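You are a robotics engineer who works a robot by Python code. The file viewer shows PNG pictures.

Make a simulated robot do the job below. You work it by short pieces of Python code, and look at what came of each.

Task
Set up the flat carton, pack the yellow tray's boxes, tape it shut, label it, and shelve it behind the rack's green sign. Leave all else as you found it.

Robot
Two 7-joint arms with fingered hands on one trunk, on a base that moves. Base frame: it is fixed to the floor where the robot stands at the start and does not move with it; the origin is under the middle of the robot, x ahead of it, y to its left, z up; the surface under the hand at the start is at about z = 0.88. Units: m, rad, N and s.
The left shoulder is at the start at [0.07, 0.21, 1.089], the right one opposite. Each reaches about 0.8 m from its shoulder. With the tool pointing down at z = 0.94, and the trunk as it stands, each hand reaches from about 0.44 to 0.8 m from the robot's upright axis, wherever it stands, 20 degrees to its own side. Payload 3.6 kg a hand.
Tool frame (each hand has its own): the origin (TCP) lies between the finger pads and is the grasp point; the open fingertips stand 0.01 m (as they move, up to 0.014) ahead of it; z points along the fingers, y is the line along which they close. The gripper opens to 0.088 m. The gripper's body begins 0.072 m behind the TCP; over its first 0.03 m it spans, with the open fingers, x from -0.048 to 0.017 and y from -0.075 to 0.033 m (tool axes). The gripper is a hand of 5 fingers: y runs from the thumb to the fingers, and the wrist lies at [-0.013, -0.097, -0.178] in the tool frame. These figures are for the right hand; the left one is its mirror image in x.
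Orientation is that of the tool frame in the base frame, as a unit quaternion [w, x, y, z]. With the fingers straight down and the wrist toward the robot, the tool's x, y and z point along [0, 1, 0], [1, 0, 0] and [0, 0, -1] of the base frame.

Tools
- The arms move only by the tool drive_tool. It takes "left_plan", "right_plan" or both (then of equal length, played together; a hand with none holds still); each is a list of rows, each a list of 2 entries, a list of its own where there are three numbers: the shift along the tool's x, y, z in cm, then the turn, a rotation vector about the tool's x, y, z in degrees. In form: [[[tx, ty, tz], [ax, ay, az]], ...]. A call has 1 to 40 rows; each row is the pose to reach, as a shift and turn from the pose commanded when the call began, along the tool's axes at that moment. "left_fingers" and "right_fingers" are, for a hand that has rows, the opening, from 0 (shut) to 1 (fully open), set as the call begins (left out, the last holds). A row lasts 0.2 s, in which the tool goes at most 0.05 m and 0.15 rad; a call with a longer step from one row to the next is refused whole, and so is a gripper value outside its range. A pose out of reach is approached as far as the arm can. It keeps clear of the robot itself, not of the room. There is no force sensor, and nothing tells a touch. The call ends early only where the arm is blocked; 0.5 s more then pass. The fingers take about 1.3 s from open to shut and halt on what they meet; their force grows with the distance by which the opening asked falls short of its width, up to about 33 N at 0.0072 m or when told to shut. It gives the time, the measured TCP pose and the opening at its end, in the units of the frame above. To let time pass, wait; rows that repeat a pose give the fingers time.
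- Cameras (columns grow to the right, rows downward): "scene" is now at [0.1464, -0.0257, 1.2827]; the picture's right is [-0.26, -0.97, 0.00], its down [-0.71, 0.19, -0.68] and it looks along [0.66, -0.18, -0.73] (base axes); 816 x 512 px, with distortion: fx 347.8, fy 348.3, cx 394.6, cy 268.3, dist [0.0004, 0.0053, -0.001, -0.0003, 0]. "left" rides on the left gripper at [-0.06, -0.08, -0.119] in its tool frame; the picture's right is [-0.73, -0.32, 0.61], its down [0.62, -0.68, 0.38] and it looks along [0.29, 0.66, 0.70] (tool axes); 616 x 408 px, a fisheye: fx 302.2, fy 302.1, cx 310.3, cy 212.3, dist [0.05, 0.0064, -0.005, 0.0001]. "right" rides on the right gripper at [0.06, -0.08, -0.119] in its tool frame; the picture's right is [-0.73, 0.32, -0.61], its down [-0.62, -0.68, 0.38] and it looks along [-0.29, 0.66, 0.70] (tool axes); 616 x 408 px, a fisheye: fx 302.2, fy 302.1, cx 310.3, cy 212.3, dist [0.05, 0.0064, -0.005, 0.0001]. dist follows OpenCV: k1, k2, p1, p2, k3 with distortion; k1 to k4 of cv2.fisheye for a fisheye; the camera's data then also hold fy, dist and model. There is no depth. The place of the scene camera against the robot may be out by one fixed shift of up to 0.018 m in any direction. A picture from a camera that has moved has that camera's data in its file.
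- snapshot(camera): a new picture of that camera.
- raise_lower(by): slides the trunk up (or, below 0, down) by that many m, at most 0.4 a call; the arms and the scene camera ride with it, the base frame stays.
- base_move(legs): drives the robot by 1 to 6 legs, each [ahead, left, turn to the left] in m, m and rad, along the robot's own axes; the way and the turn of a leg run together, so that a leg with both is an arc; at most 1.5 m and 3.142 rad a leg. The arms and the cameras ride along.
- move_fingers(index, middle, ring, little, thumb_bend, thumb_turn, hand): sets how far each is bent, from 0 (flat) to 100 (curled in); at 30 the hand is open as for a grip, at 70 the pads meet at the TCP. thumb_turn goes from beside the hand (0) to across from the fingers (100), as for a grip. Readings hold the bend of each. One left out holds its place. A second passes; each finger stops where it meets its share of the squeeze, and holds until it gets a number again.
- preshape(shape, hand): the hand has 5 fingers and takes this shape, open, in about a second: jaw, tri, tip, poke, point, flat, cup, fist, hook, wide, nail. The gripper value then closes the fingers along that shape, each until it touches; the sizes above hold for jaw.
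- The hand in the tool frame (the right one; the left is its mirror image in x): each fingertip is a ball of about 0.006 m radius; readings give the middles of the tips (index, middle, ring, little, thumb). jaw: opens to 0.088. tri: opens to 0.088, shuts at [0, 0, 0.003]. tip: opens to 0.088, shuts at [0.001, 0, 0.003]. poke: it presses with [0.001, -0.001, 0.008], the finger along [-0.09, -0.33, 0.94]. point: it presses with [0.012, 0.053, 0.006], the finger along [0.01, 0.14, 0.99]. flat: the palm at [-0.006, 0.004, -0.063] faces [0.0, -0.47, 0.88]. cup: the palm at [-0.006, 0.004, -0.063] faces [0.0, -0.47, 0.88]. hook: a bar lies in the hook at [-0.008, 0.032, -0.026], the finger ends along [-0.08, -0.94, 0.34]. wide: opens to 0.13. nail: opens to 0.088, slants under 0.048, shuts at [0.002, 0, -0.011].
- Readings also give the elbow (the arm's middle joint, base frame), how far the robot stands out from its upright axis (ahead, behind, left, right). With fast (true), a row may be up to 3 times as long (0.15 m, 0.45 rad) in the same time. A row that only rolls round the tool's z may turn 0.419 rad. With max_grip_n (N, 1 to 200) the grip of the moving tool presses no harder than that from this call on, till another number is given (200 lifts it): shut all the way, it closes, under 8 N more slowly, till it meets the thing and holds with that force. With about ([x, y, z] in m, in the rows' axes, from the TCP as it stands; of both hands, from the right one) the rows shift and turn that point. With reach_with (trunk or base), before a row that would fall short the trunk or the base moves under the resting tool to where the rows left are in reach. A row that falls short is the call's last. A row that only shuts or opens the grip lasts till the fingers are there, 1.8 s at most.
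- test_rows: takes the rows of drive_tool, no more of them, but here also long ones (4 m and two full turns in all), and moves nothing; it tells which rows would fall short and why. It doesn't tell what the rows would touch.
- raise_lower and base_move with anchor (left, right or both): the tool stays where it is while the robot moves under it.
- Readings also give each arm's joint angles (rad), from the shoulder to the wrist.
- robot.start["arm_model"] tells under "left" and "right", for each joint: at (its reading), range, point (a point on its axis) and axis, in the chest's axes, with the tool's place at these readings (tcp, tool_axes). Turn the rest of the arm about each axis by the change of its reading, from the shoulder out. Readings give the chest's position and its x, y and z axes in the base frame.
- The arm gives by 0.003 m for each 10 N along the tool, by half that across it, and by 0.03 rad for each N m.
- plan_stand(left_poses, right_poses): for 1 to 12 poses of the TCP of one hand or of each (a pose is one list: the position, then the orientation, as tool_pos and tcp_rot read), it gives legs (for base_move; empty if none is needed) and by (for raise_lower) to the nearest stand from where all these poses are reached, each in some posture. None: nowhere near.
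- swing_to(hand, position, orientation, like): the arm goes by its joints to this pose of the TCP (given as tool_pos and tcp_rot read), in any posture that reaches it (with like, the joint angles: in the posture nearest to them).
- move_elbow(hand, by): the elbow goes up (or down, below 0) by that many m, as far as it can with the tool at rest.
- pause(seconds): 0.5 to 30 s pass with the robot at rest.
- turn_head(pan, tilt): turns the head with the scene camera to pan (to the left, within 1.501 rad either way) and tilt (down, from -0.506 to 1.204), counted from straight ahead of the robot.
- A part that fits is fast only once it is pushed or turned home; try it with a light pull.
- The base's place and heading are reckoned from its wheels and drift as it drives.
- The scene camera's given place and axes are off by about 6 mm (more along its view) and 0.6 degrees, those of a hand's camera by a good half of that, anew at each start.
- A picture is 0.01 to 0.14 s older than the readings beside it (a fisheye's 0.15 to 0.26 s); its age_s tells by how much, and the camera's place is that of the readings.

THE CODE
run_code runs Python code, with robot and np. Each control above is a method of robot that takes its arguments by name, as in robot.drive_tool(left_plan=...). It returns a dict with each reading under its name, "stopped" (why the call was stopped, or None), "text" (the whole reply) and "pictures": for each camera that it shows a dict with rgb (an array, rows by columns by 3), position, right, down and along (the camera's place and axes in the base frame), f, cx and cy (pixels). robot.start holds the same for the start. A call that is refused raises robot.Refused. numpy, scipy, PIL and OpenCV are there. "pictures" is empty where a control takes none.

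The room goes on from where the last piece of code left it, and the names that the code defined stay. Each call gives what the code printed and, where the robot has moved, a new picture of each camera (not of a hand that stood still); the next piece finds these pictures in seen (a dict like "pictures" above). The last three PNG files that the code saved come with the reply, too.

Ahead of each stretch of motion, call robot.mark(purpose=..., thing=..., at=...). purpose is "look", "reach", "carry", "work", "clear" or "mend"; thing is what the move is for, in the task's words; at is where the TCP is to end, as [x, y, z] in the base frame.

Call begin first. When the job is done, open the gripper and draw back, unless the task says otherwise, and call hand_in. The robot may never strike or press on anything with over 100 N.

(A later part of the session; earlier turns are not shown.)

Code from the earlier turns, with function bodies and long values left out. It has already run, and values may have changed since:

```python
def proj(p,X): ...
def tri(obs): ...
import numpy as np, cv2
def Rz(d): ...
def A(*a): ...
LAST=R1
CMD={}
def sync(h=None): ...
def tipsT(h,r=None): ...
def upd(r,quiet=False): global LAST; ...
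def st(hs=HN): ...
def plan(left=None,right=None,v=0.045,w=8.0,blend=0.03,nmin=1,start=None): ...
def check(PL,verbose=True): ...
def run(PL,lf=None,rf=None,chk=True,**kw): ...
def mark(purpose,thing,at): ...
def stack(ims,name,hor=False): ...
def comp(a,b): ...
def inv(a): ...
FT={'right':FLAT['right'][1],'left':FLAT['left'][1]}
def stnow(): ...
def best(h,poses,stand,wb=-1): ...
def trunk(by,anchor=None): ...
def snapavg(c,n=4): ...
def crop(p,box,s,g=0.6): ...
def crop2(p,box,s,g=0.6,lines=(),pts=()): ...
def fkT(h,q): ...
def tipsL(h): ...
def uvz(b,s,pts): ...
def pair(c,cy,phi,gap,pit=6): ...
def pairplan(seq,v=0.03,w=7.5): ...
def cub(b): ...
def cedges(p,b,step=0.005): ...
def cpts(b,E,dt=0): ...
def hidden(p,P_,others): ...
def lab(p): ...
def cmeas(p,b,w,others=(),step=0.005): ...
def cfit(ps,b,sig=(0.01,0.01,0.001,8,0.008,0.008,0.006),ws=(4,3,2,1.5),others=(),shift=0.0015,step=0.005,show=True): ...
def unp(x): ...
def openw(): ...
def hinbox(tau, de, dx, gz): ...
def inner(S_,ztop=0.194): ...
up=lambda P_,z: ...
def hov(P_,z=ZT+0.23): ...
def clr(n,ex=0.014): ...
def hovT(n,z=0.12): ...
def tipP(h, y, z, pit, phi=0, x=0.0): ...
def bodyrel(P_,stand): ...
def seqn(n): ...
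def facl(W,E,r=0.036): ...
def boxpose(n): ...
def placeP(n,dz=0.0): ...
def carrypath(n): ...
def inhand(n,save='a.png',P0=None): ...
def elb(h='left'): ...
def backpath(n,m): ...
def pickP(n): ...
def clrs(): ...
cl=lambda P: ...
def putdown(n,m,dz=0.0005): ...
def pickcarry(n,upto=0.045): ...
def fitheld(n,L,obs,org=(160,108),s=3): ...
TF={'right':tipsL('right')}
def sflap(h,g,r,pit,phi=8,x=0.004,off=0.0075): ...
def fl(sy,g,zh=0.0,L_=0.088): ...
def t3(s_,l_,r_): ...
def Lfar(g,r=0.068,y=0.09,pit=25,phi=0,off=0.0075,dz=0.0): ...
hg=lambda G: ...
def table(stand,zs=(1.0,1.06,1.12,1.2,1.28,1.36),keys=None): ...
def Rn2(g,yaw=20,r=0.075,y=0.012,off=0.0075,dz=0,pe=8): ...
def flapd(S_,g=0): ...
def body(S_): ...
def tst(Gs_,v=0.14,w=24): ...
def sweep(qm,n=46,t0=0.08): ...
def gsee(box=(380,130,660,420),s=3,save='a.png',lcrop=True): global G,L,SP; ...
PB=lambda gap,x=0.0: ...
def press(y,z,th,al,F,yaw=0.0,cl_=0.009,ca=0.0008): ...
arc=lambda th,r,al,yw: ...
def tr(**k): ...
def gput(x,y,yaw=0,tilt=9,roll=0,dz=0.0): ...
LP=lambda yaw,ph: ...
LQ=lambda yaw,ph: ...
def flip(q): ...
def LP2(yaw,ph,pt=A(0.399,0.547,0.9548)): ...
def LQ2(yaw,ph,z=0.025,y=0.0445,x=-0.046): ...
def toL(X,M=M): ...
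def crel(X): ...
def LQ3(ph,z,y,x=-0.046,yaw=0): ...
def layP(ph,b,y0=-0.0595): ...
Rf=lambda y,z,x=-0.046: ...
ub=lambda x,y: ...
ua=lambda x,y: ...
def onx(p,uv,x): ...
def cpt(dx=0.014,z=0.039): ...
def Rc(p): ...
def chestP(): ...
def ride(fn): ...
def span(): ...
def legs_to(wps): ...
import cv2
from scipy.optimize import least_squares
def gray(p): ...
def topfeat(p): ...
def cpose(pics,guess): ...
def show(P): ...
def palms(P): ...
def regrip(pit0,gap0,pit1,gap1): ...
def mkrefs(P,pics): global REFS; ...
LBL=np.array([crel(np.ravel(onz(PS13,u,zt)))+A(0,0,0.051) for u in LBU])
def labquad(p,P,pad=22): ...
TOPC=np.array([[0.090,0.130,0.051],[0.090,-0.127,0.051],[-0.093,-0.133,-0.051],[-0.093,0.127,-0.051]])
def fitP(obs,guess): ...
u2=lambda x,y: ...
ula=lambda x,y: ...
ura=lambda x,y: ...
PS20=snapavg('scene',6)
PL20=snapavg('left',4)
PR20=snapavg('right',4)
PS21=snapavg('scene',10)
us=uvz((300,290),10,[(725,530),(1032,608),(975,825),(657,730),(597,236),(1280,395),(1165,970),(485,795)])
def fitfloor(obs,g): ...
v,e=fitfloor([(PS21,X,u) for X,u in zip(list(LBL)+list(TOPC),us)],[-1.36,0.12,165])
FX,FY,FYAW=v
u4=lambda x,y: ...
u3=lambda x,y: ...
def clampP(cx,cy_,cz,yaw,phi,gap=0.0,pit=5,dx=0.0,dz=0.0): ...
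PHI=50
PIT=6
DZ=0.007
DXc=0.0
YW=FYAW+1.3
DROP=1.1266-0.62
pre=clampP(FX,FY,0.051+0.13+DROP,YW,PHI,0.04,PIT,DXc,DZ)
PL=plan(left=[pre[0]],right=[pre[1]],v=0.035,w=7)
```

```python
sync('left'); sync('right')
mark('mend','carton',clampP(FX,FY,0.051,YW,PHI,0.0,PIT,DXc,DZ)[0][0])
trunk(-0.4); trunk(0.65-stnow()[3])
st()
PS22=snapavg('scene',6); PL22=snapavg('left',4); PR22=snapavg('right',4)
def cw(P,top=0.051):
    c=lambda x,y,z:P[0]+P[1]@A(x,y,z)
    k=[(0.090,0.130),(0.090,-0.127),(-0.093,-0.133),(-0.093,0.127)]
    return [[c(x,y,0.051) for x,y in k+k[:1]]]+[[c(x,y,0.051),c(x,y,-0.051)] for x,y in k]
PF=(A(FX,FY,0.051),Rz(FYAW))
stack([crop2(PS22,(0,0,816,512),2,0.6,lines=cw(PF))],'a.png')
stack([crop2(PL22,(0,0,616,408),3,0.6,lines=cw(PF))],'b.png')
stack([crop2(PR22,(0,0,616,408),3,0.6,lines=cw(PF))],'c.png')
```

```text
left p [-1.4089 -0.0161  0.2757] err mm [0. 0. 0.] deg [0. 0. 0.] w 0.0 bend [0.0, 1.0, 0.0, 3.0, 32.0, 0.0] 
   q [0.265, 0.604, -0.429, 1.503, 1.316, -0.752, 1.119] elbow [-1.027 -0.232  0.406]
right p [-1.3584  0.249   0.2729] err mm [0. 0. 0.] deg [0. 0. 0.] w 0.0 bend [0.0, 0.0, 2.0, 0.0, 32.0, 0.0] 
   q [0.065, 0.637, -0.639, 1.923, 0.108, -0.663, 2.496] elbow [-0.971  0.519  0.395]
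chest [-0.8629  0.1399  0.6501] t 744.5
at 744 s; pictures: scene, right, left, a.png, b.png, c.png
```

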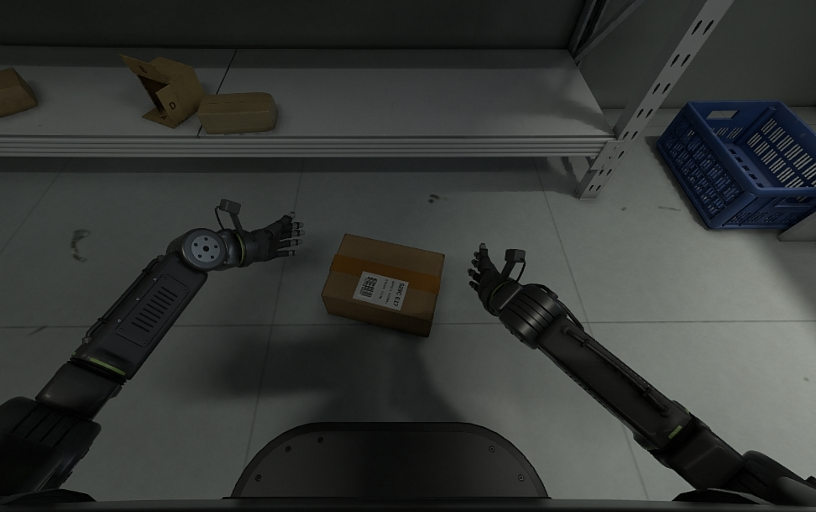

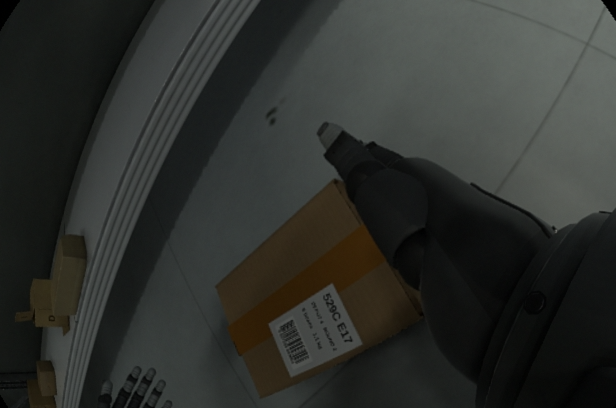

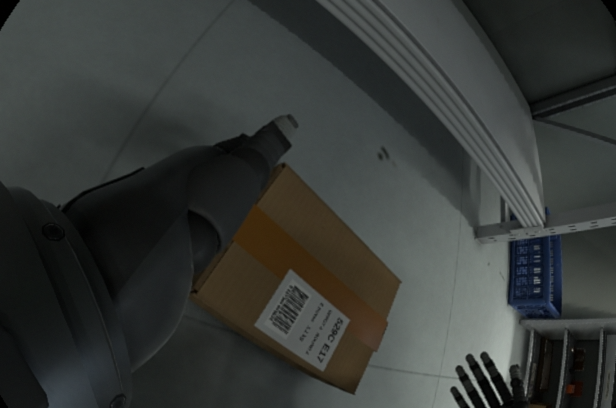

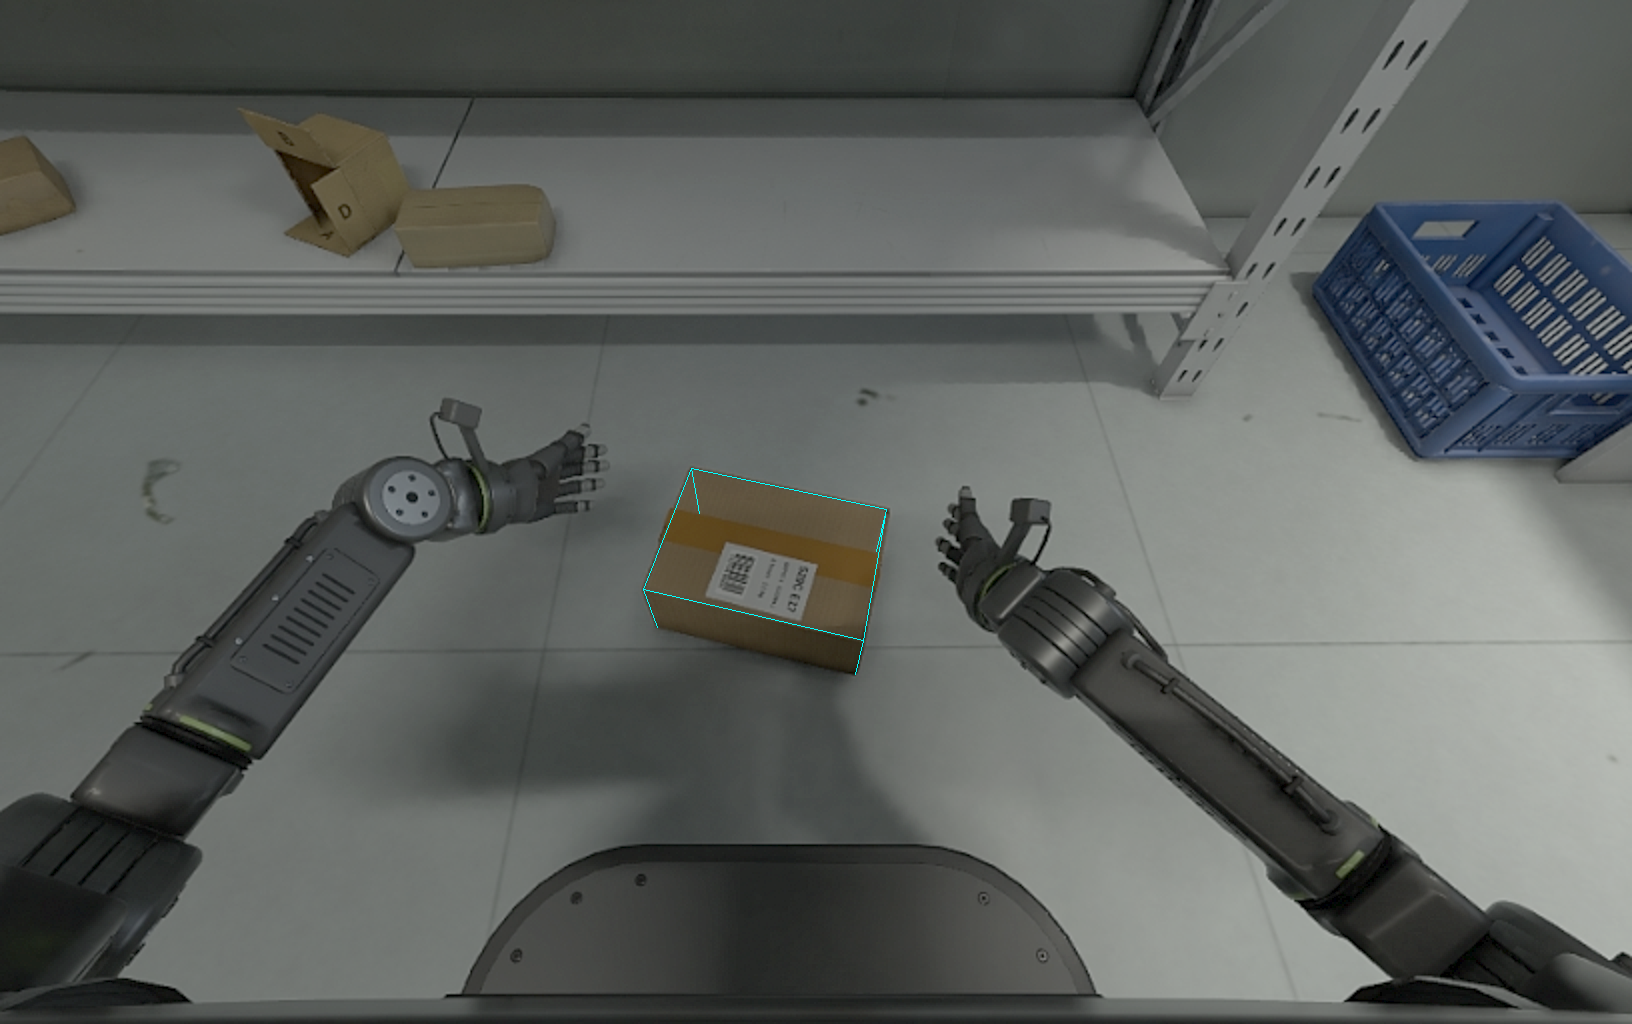

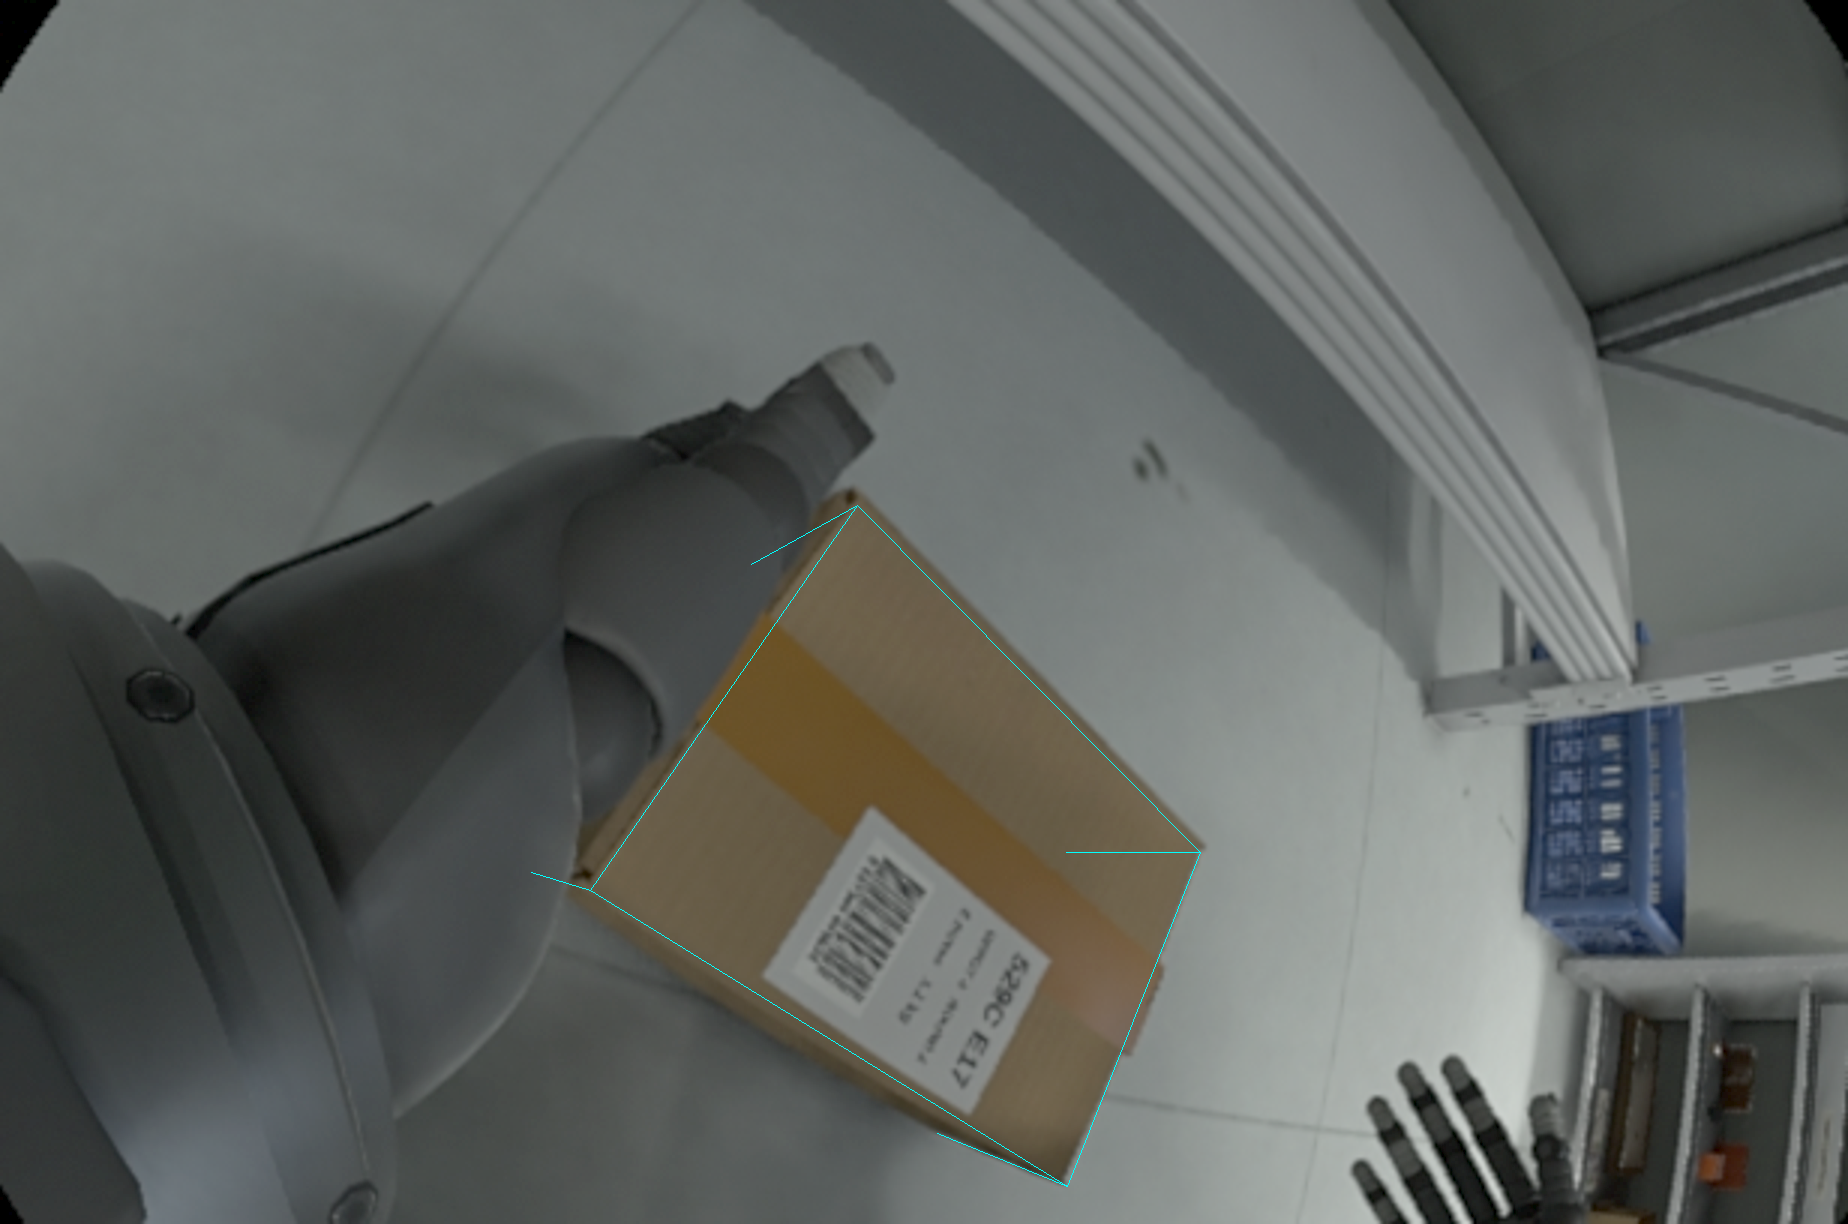

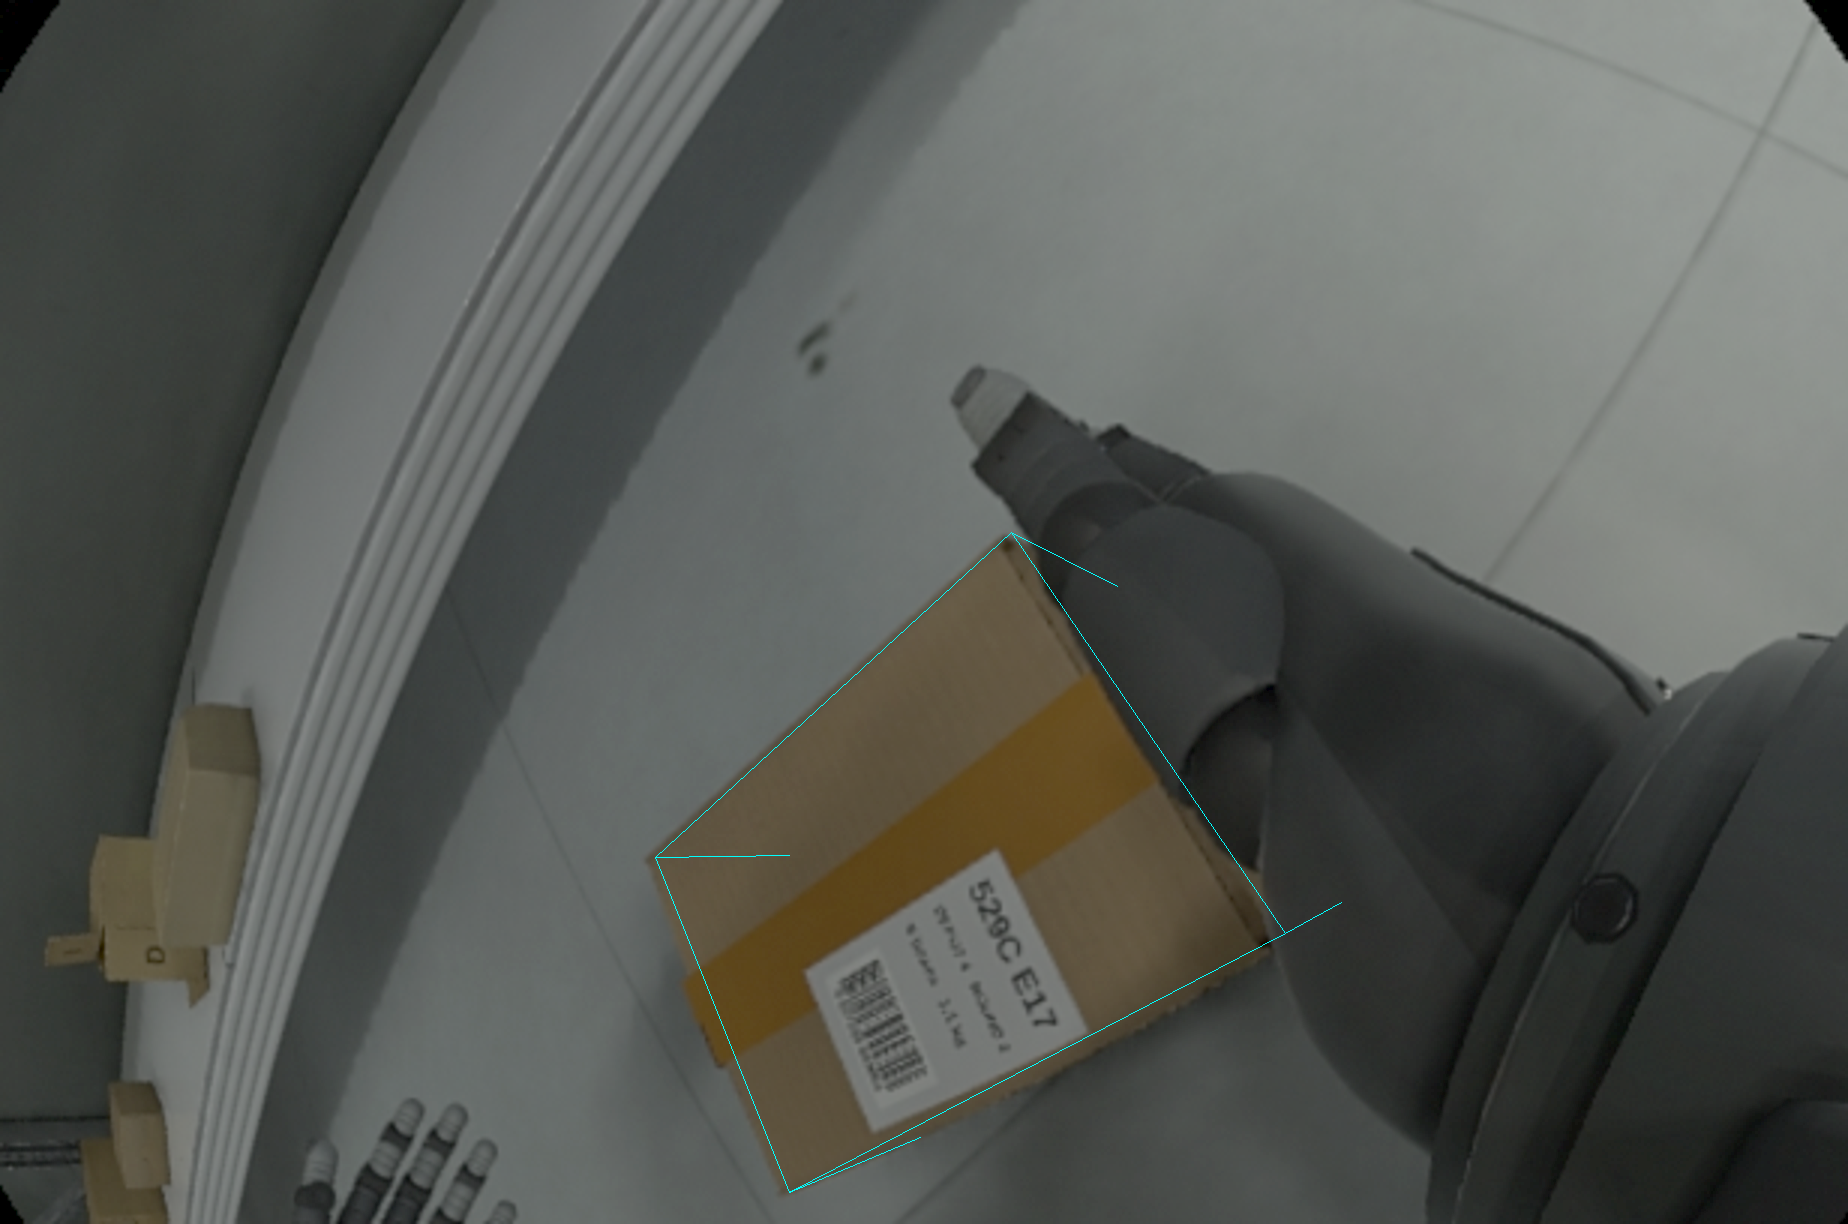

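```python
ul=[u3(*a) for a in [(872,805),(1052,960),(972,1114),(760,975)]]; ur=[u3(*a) for a in [(805,970),(999,848),(1088,1030),(874,1132)]]
obs=[(PL22,X,u) for X,u in zip(LBL,ul)]+[(PR22,X,u) for X,u in zip(LBL,ur)]
v,e=fitfloor(obs,[FX,FY,FYAW]); print(v,e)
Pq_,e=fitP(obs,PF); print(show(Pq_),e)
FX,FY,FYAW=v; PF=(A(FX,FY,0.051),Rz(FYAW)); YW=FYAW+1.3
cP=lambda z,gap,x=None,y=None,yaw=None,phi=None: clampP(FX if x is None else x,FY if y is None else y,z,YW if yaw is None else yaw,PHI if phi is None else phi,gap,PIT,DXc,DZ)
seq=[cP(0.12,0.035),cP(0.051,0.022),cP(0.051,0.0),cP(0.2,0.0),cP(0.5,0.0,y=0.125,yaw=175),cP(0.76,0.0,x=-1.46,y=0.12,yaw=181),cP(0.72,0.0,x=-1.53,y=0.12,yaw=181)]
PL=plan(left=[s[0] for s in seq],right=[s[1] for s in seq],v=0.06,w=10,blend=0.0)
print(check(PL))
```

```text
[ -1.4367   0.124  165.536 ] 4.12
(array([-1.4362,  0.126 ,  0.0555]), 'pitch(near down +)', np.float64(0.04), 'roll', np.float64(-0.99), 'yaw', np.float64(165.37)) 1.82
18 rows: every row is in reach
True
at 744 s; pictures: scene
```

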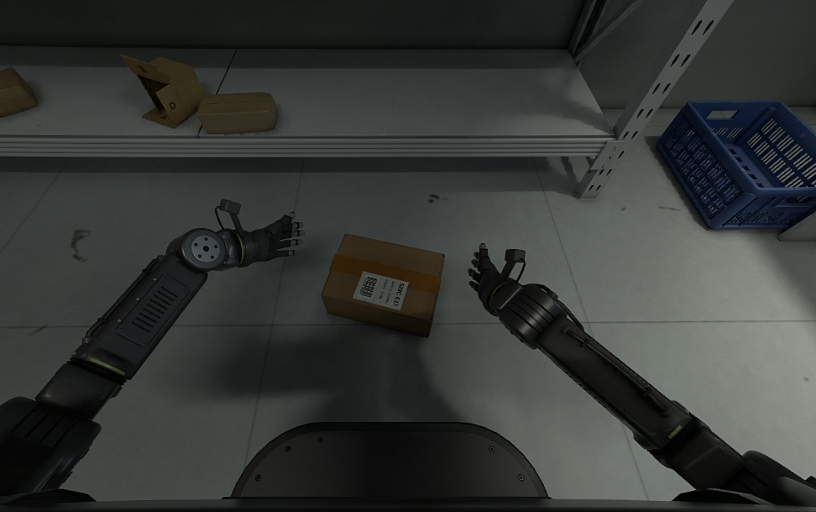

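```python
FY=0.1255; FZ=0.054; PF=(A(FX,FY,FZ),Rz(FYAW))
NT=A(0,-0.47,0.883)
def gauge():
    for h in ('left','right'): print(h,'finger give mm',np.round(-1000*(tipsL(h)-TF[h])@NT,1),'bend',LAST[h+'_bend'])
    a=comp(inv(chestP()),fkT('left',np.array(LAST['left_joint angles']))); b=comp(inv(chestP()),fkT('right',np.array(LAST['right_joint angles'])))
    print('fk tip span %.1f'%(1000*np.linalg.norm(a[0]+a[1]@FT['left']-b[0]-b[1]@FT['right'])),'cmd %.1f'%(1000*np.linalg.norm(CMD['left'][0]+CMD['left'][1]@FT['left']-CMD['right'][0]-CMD['right'][1]@FT['right'])))
mark('mend','carton',cP(FZ,0.0)[0][0])
s1=[cP(FZ+0.04,0.035),cP(FZ,0.02)]
PL=plan(left=[s[0] for s in s1],right=[s[1] for s in s1],v=0.035,w=7,blend=0.02)
GAPC=-0.009
for g in (0.010,0.001,GAPC):
    a,b=cP(FZ,g); PL['left'].append(a); PL['right'].append(b)
run(PL)
st(); gauge()
for h in ('left','right'): print(h,np.round([PF[1].T@(t-PF[0])+A(0,0,0.051) for t in tipsT(h)],4).tolist())
PS23=snapavg('scene',4); PL23=snapavg('left',4); PR23=snapavg('right',4)
stack([crop2(PS23,(250,190,520,380),6,0.55,lines=cw(PF))],'a.png')
stack([crop(PL23,(130,60,480,408),2,0.55),crop(PR23,(136,60,486,408),2,0.55)],'b.png',True)
```

```text
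left p [-1.4048  0.0335  0.1157] err mm [-2.4 -7.5 -1.4] deg [-1.9  0.7  1.4] w 0.0 bend [0.0, 0.0, 0.0, 0.0, 32.0, 0.0] 
   q [0.368, 0.215, -0.361, 0.74, 1.606, -0.648, 0.284] elbow [-1.066 -0.125  0.375]
right p [-1.3671  0.1929  0.1166] err mm [ 1.4  6.8 -0.5] deg [ 1.8 -0.3 -1.1] w 0.0 bend [0.0, 0.0, 0.0, 0.0, 32.0, 0.0] 
   q [0.091, 0.22, -0.609, 1.211, -0.162, -0.22, 2.414] elbow [-0.985  0.403  0.351]
chest [-0.8618  0.1404  0.6501] t 746.8
left finger give mm [6.7 6.2 5.6 2.1 0.7] bend [0.0, 0.0, 0.0, 0.0, 32.0, 0.0]
right finger give mm [ 4.6  4.4  3.2  1.5 -0.2] bend [0.0, 0.0, 0.0, 0.0, 32.0, 0.0]
fk tip span 264.6 cmd 244.0
left [[0.0029, 0.1398, 0.0782], [-0.0016, 0.1401, 0.0567], [-0.0201, 0.1393, 0.0488], [-0.0491, 0.1378, 0.0485], [-0.0119, 0.1381, 0.1211]]
right [[0.008, -0.1363, 0.0782], [0.004, -0.1369, 0.0595], [-0.0133, -0.1363, 0.0509], [-0.0428, -0.1381, 0.0497], [-0.0048, -0.1365, 0.1231]]
at 747 s; pictures: scene, right, left, a.png, b.png
```

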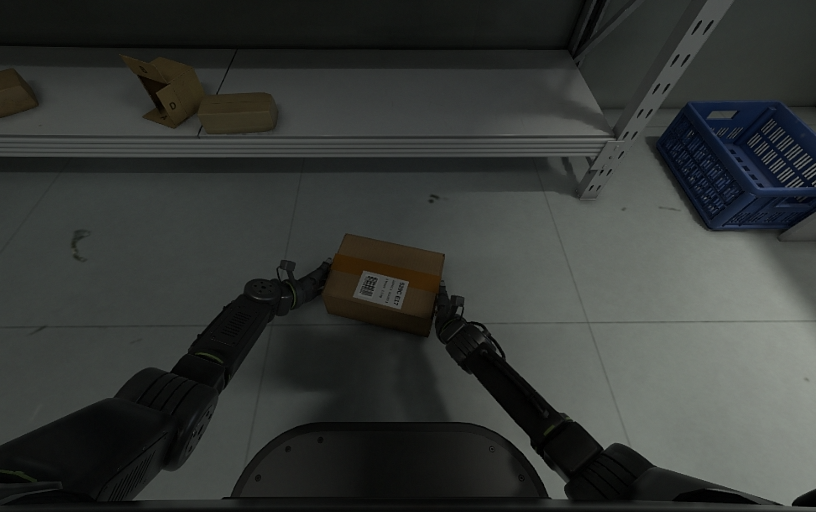

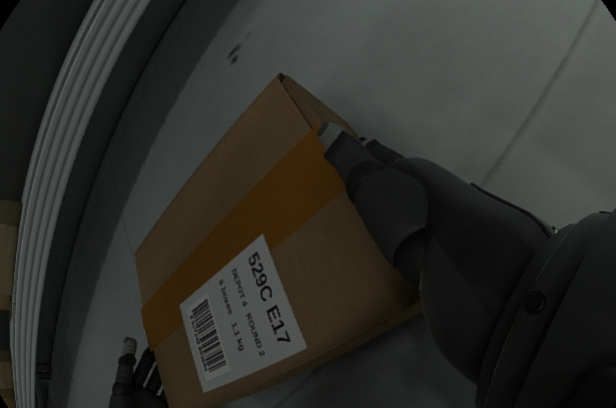

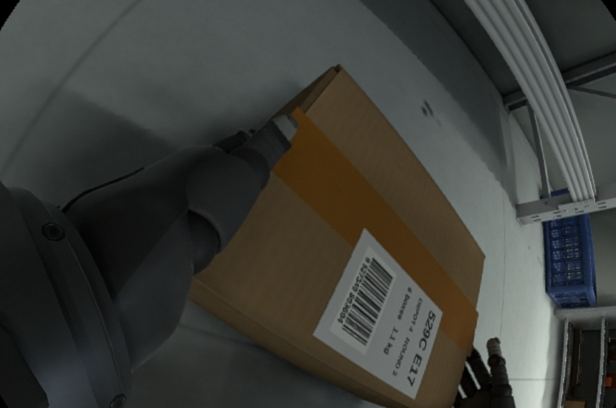

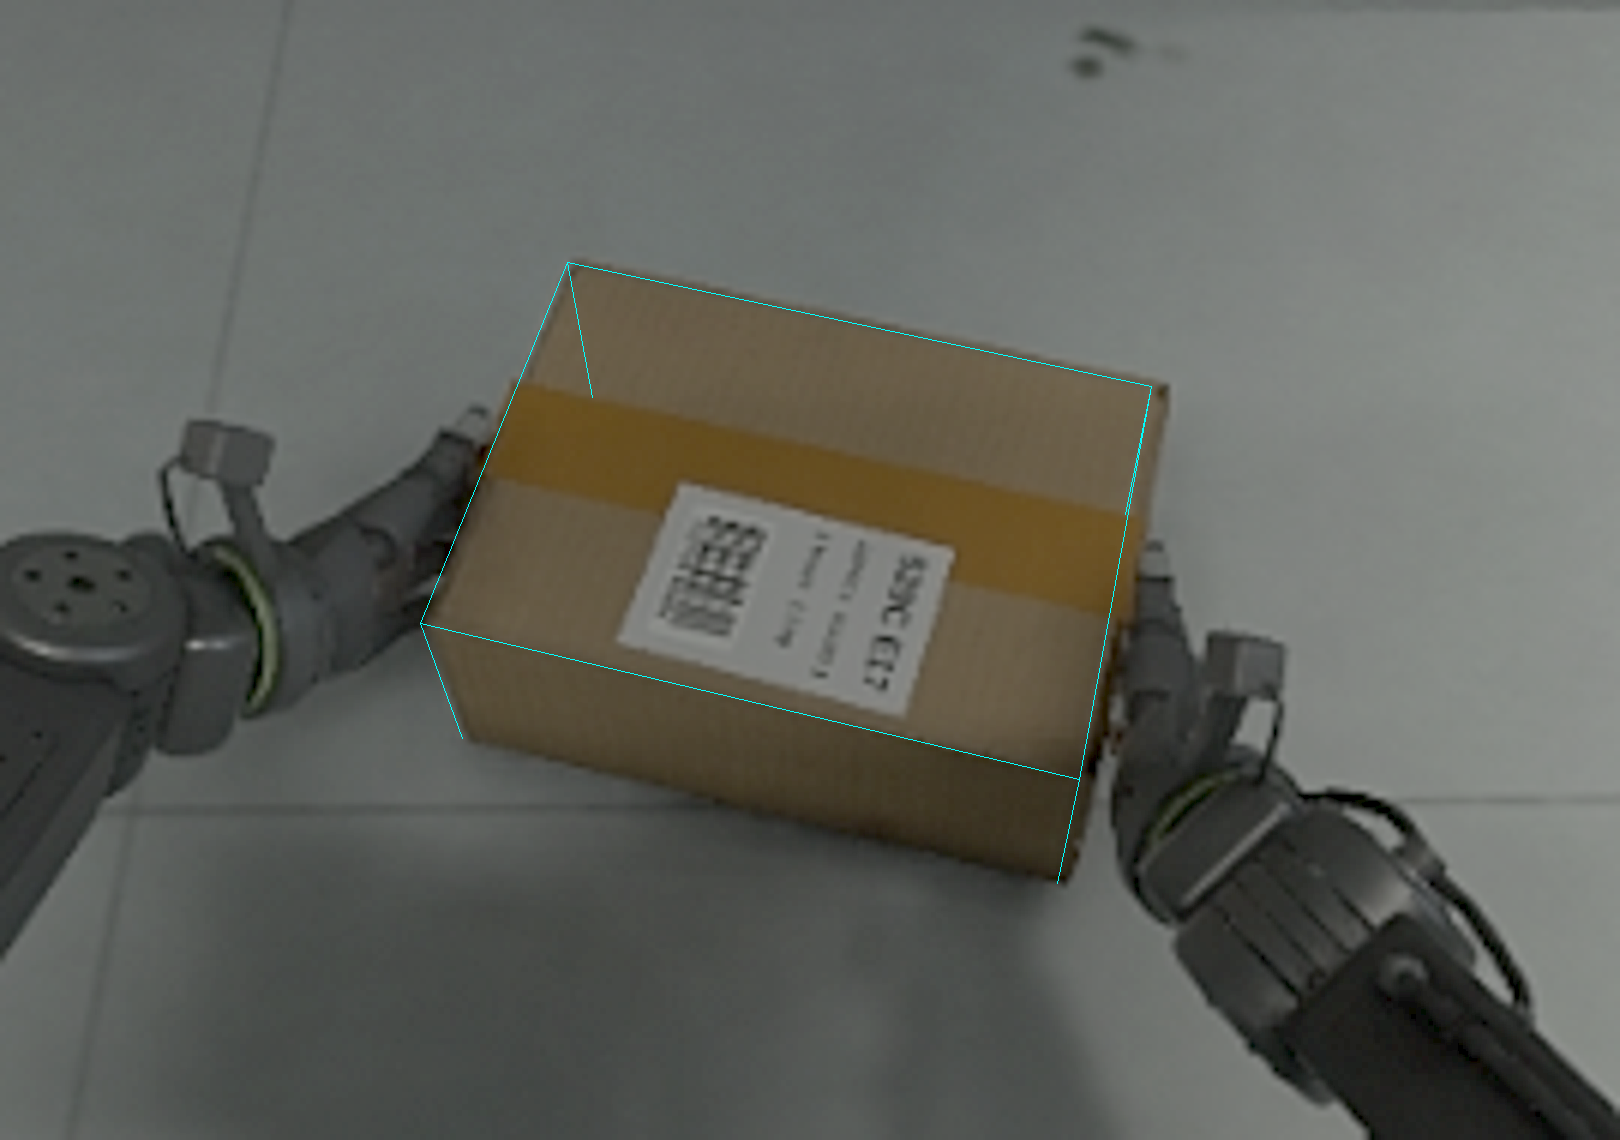

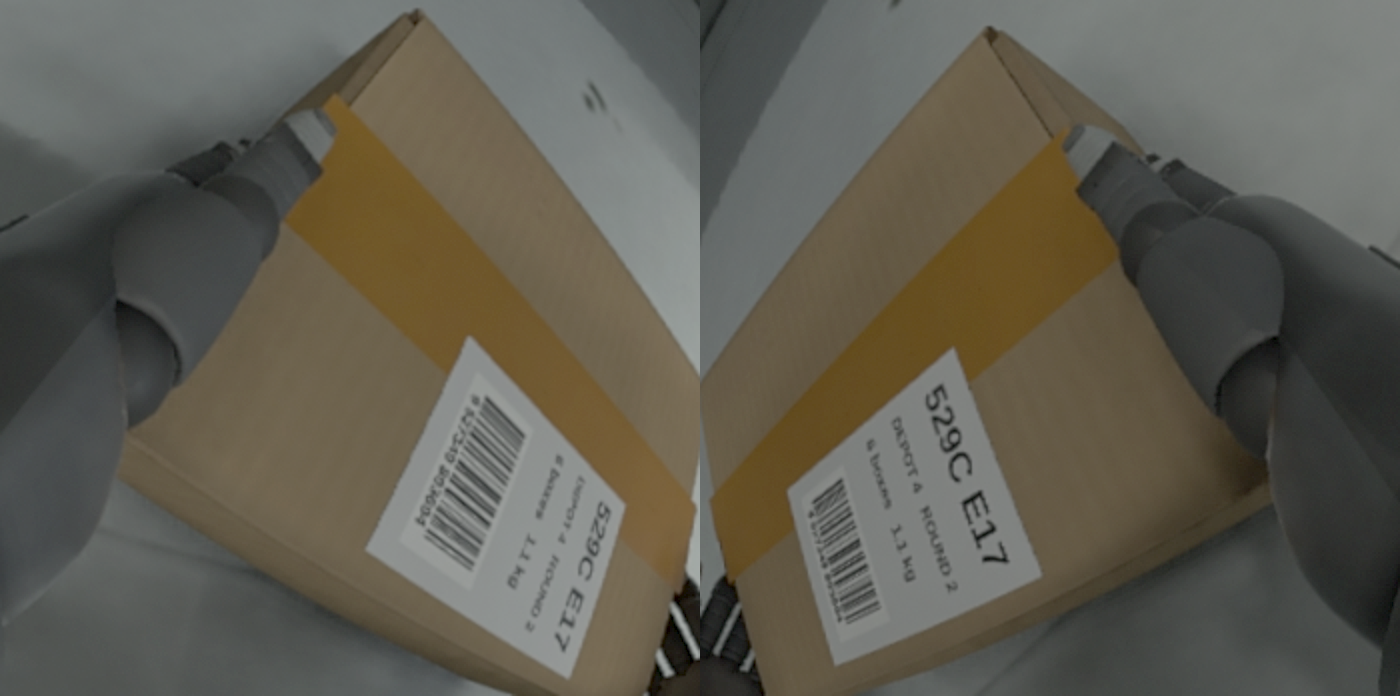

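```python
mark('mend','carton',A(-1.88,0.117,0.76))
seq=[cP(FZ+0.012,GAPC),cP(FZ+0.03,GAPC,x=-1.425,y=0.122,yaw=YW+6),cP(FZ+0.035,GAPC,x=-1.41,y=0.118,yaw=181.3)]
run(pairplan(seq,v=0.012,w=3.5))
st(); gauge()
PS24=snapavg('scene',4); PL24=snapavg('left',4); PR24=snapavg('right',4)
def labcorners(p,P):
    uv=np.array(proj(p,(P[1]@LBL.T).T+P[0]))[:,:2]
    im=cv2.resize(p['rgb'],None,fx=4,fy=4,interpolation=cv2.INTER_CUBIC).astype(np.float32)
    b=im[...,2]/(im[...,0]+1); m=((b>0.9)&(im.mean(2)>0)).astype(np.uint8)
    roi=np.zeros_like(m); c=uv.mean(0); cv2.fillPoly(roi,[np.round(((uv-c)*1.25+c)*4+1.5).astype(np.int32)],1)
    return uv
stack([crop2(PS24,(250,190,520,380),6,0.55,lines=cw((A(-1.41,0.118,FZ+0.035),Rz(180))))],'a.png')
stack([crop(PL24,(130,60,480,408),2,0.55),crop(PR24,(136,60,486,408),2,0.55)],'b.png',True)
```

```text
left p [-1.3574  0.0349  0.1473] err mm [-1.7 -9.8 -4.8] deg [-1.7 -0.5  1.6] w 0.0 bend [0.0, 0.0, 0.0, 2.0, 32.0, 0.0] 
   q [0.024, 0.342, -0.419, 1.365, 0.974, -0.384, 1.196] elbow [-0.968 -0.158  0.357]
right p [-1.3587  0.2051  0.1479] err mm [ 0.4 11.4 -4.2] deg [ 1.5 -0.8 -1.8] w 0.0 bend [0.0, 0.0, 0.0, 4.0, 32.0, 0.0] 
   q [0.318, 0.536, -1.028, 1.346, 0.206, -0.18, 2.41] elbow [-1.032  0.484  0.393]
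chest [-0.8639  0.1399  0.6505] t 748.9
left finger give mm [ 0.4  0.8  0.5 -2.1  0.7] bend [0.0, 0.0, 0.0, 2.0, 32.0, 0.0]
right finger give mm [ 1.1  1.6  2.9 -0.2 -0.2] bend [0.0, 0.0, 0.0, 4.0, 32.0, 0.0]
fk tip span 270.2 cmd 244.0
at 749 s; pictures: scene, right, left, a.png, b.png
```

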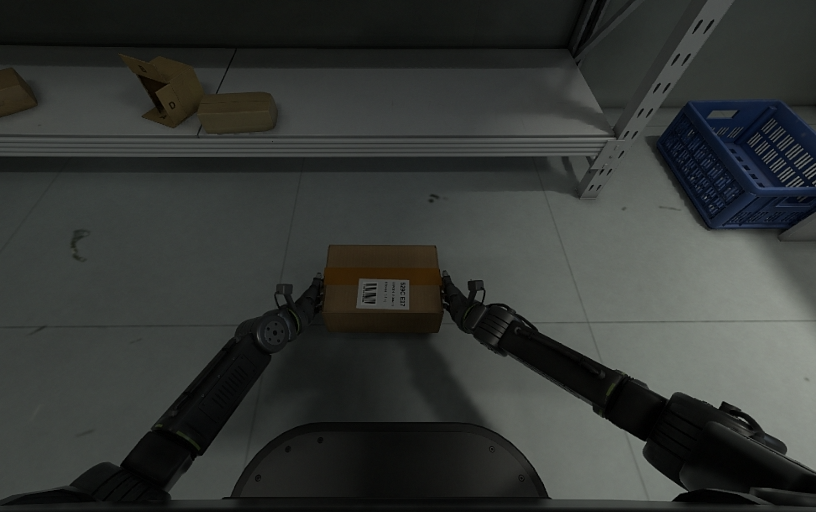

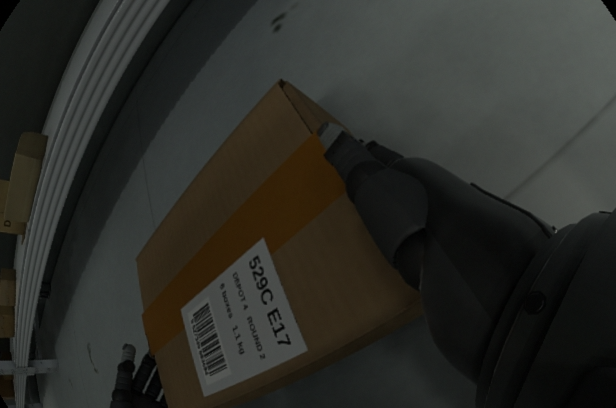

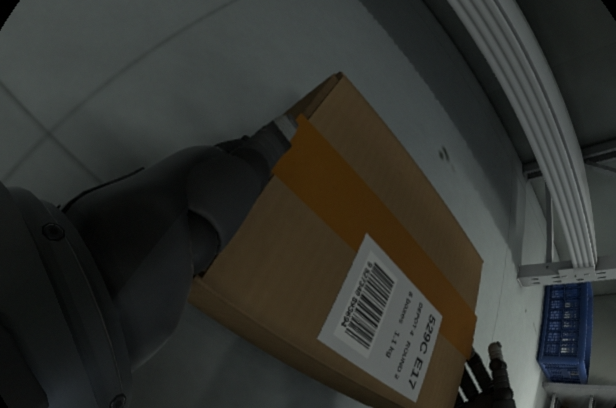

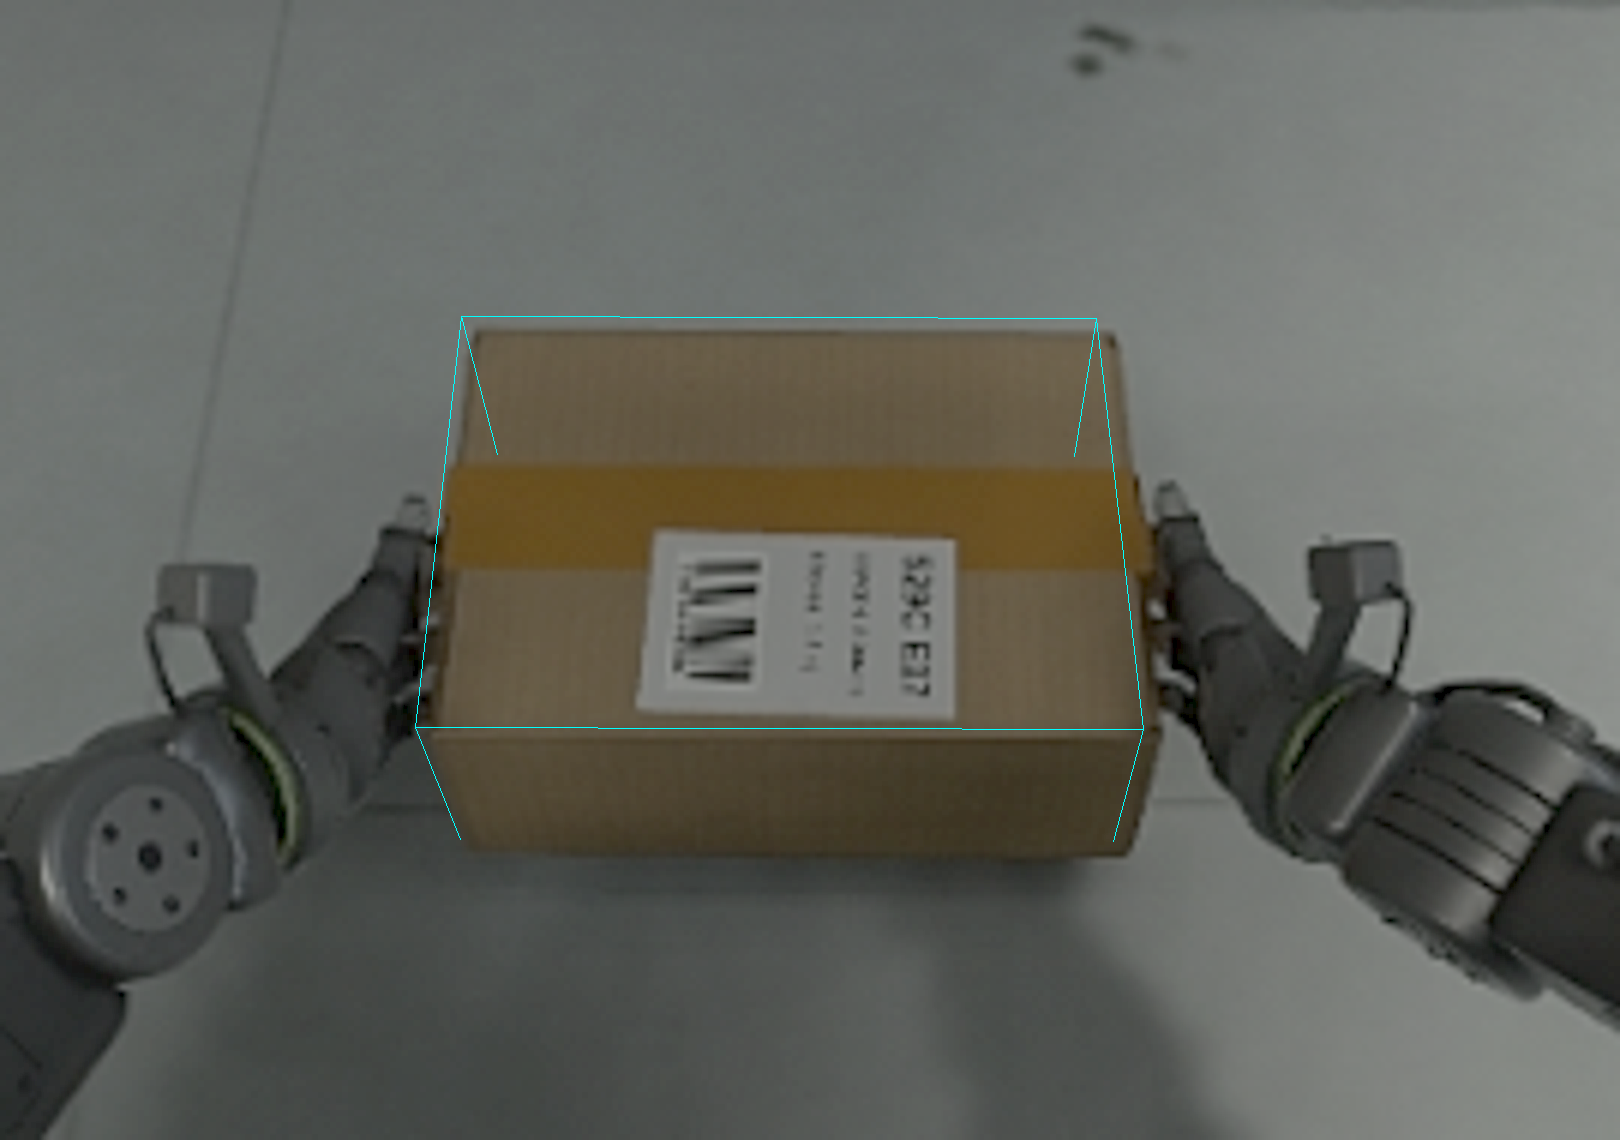

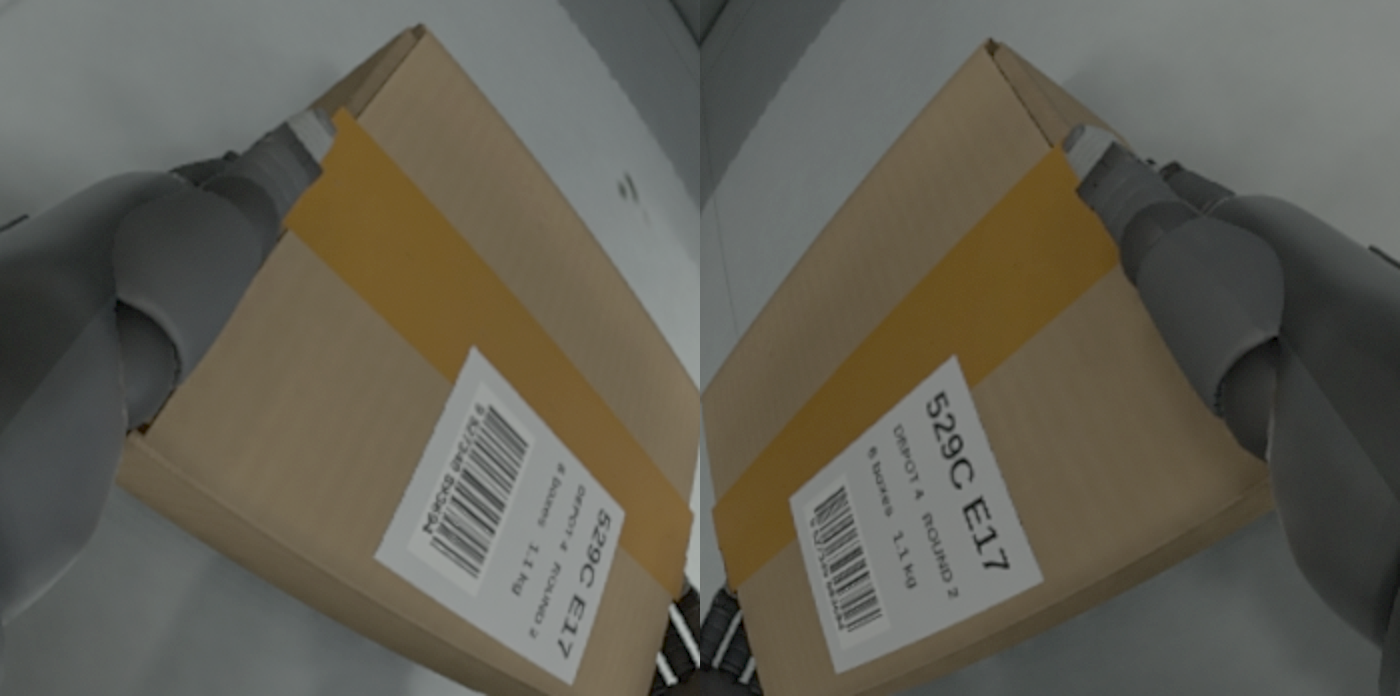

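```python
def fkz():
    return [round(1000*float((lambda a:(a[0]+a[1]@FT[h])[2])(comp(inv(chestP()),fkT(h,np.array(LAST[h+'_joint angles']))))),1) for h in ('left','right')]
print(fkz())
mark('mend','carton',A(-1.88,0.117,0.76))
ride(lambda: robot.base_move(legs=legs_to([(-0.985,0.125,180)])))
st(); gauge(); print(fkz())
PS25=snapavg('scene',4); PL25=snapavg('left',4); PR25=snapavg('right',4)
stack([crop(PL25,(130,60,480,408),2,0.55),crop(PR25,(136,60,486,408),2,0.55)],'b.png',True)
```

```text
[-557.6, -555.5]
stopped None stand [ -0.986   0.125 179.973   0.65 ]
left p [-1.4785  0.0204  0.1468] err mm [-0.9 -9.7 -5.3] deg [-1.6 -0.6  1.7] w 0.0805 bend [1.0, 0.0, 0.0, 1.0, 32.0, 0.0] 
   q [0.023, 0.34, -0.419, 1.363, 0.976, -0.382, 1.196] elbow [-1.09  -0.178  0.357]
right p [-1.4821  0.188   0.1488] err mm [-1.2  8.9 -3.3] deg [ 1.4 -0.8 -2. ] w 0.0 bend [0.0, 0.0, 0.0, 0.0, 32.0, 0.0] 
   q [0.314, 0.534, -1.025, 1.346, 0.204, -0.18, 2.41] elbow [-1.155  0.471  0.391]
chest [-0.9857  0.125   0.6505] t 751.3
left finger give mm [ 0.3  0.8  0.5 -0.9  0.7] bend [1.0, 0.0, 0.0, 1.0, 32.0, 0.0]
right finger give mm [2.2 1.8 3.6 0.4 0.3] bend [0.0, 0.0, 0.0, 0.0, 32.0, 0.0]
fk tip span 269.0 cmd 244.0
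[-558.5, -556.3]
at 751 s; pictures: scene, right, left, b.png
```

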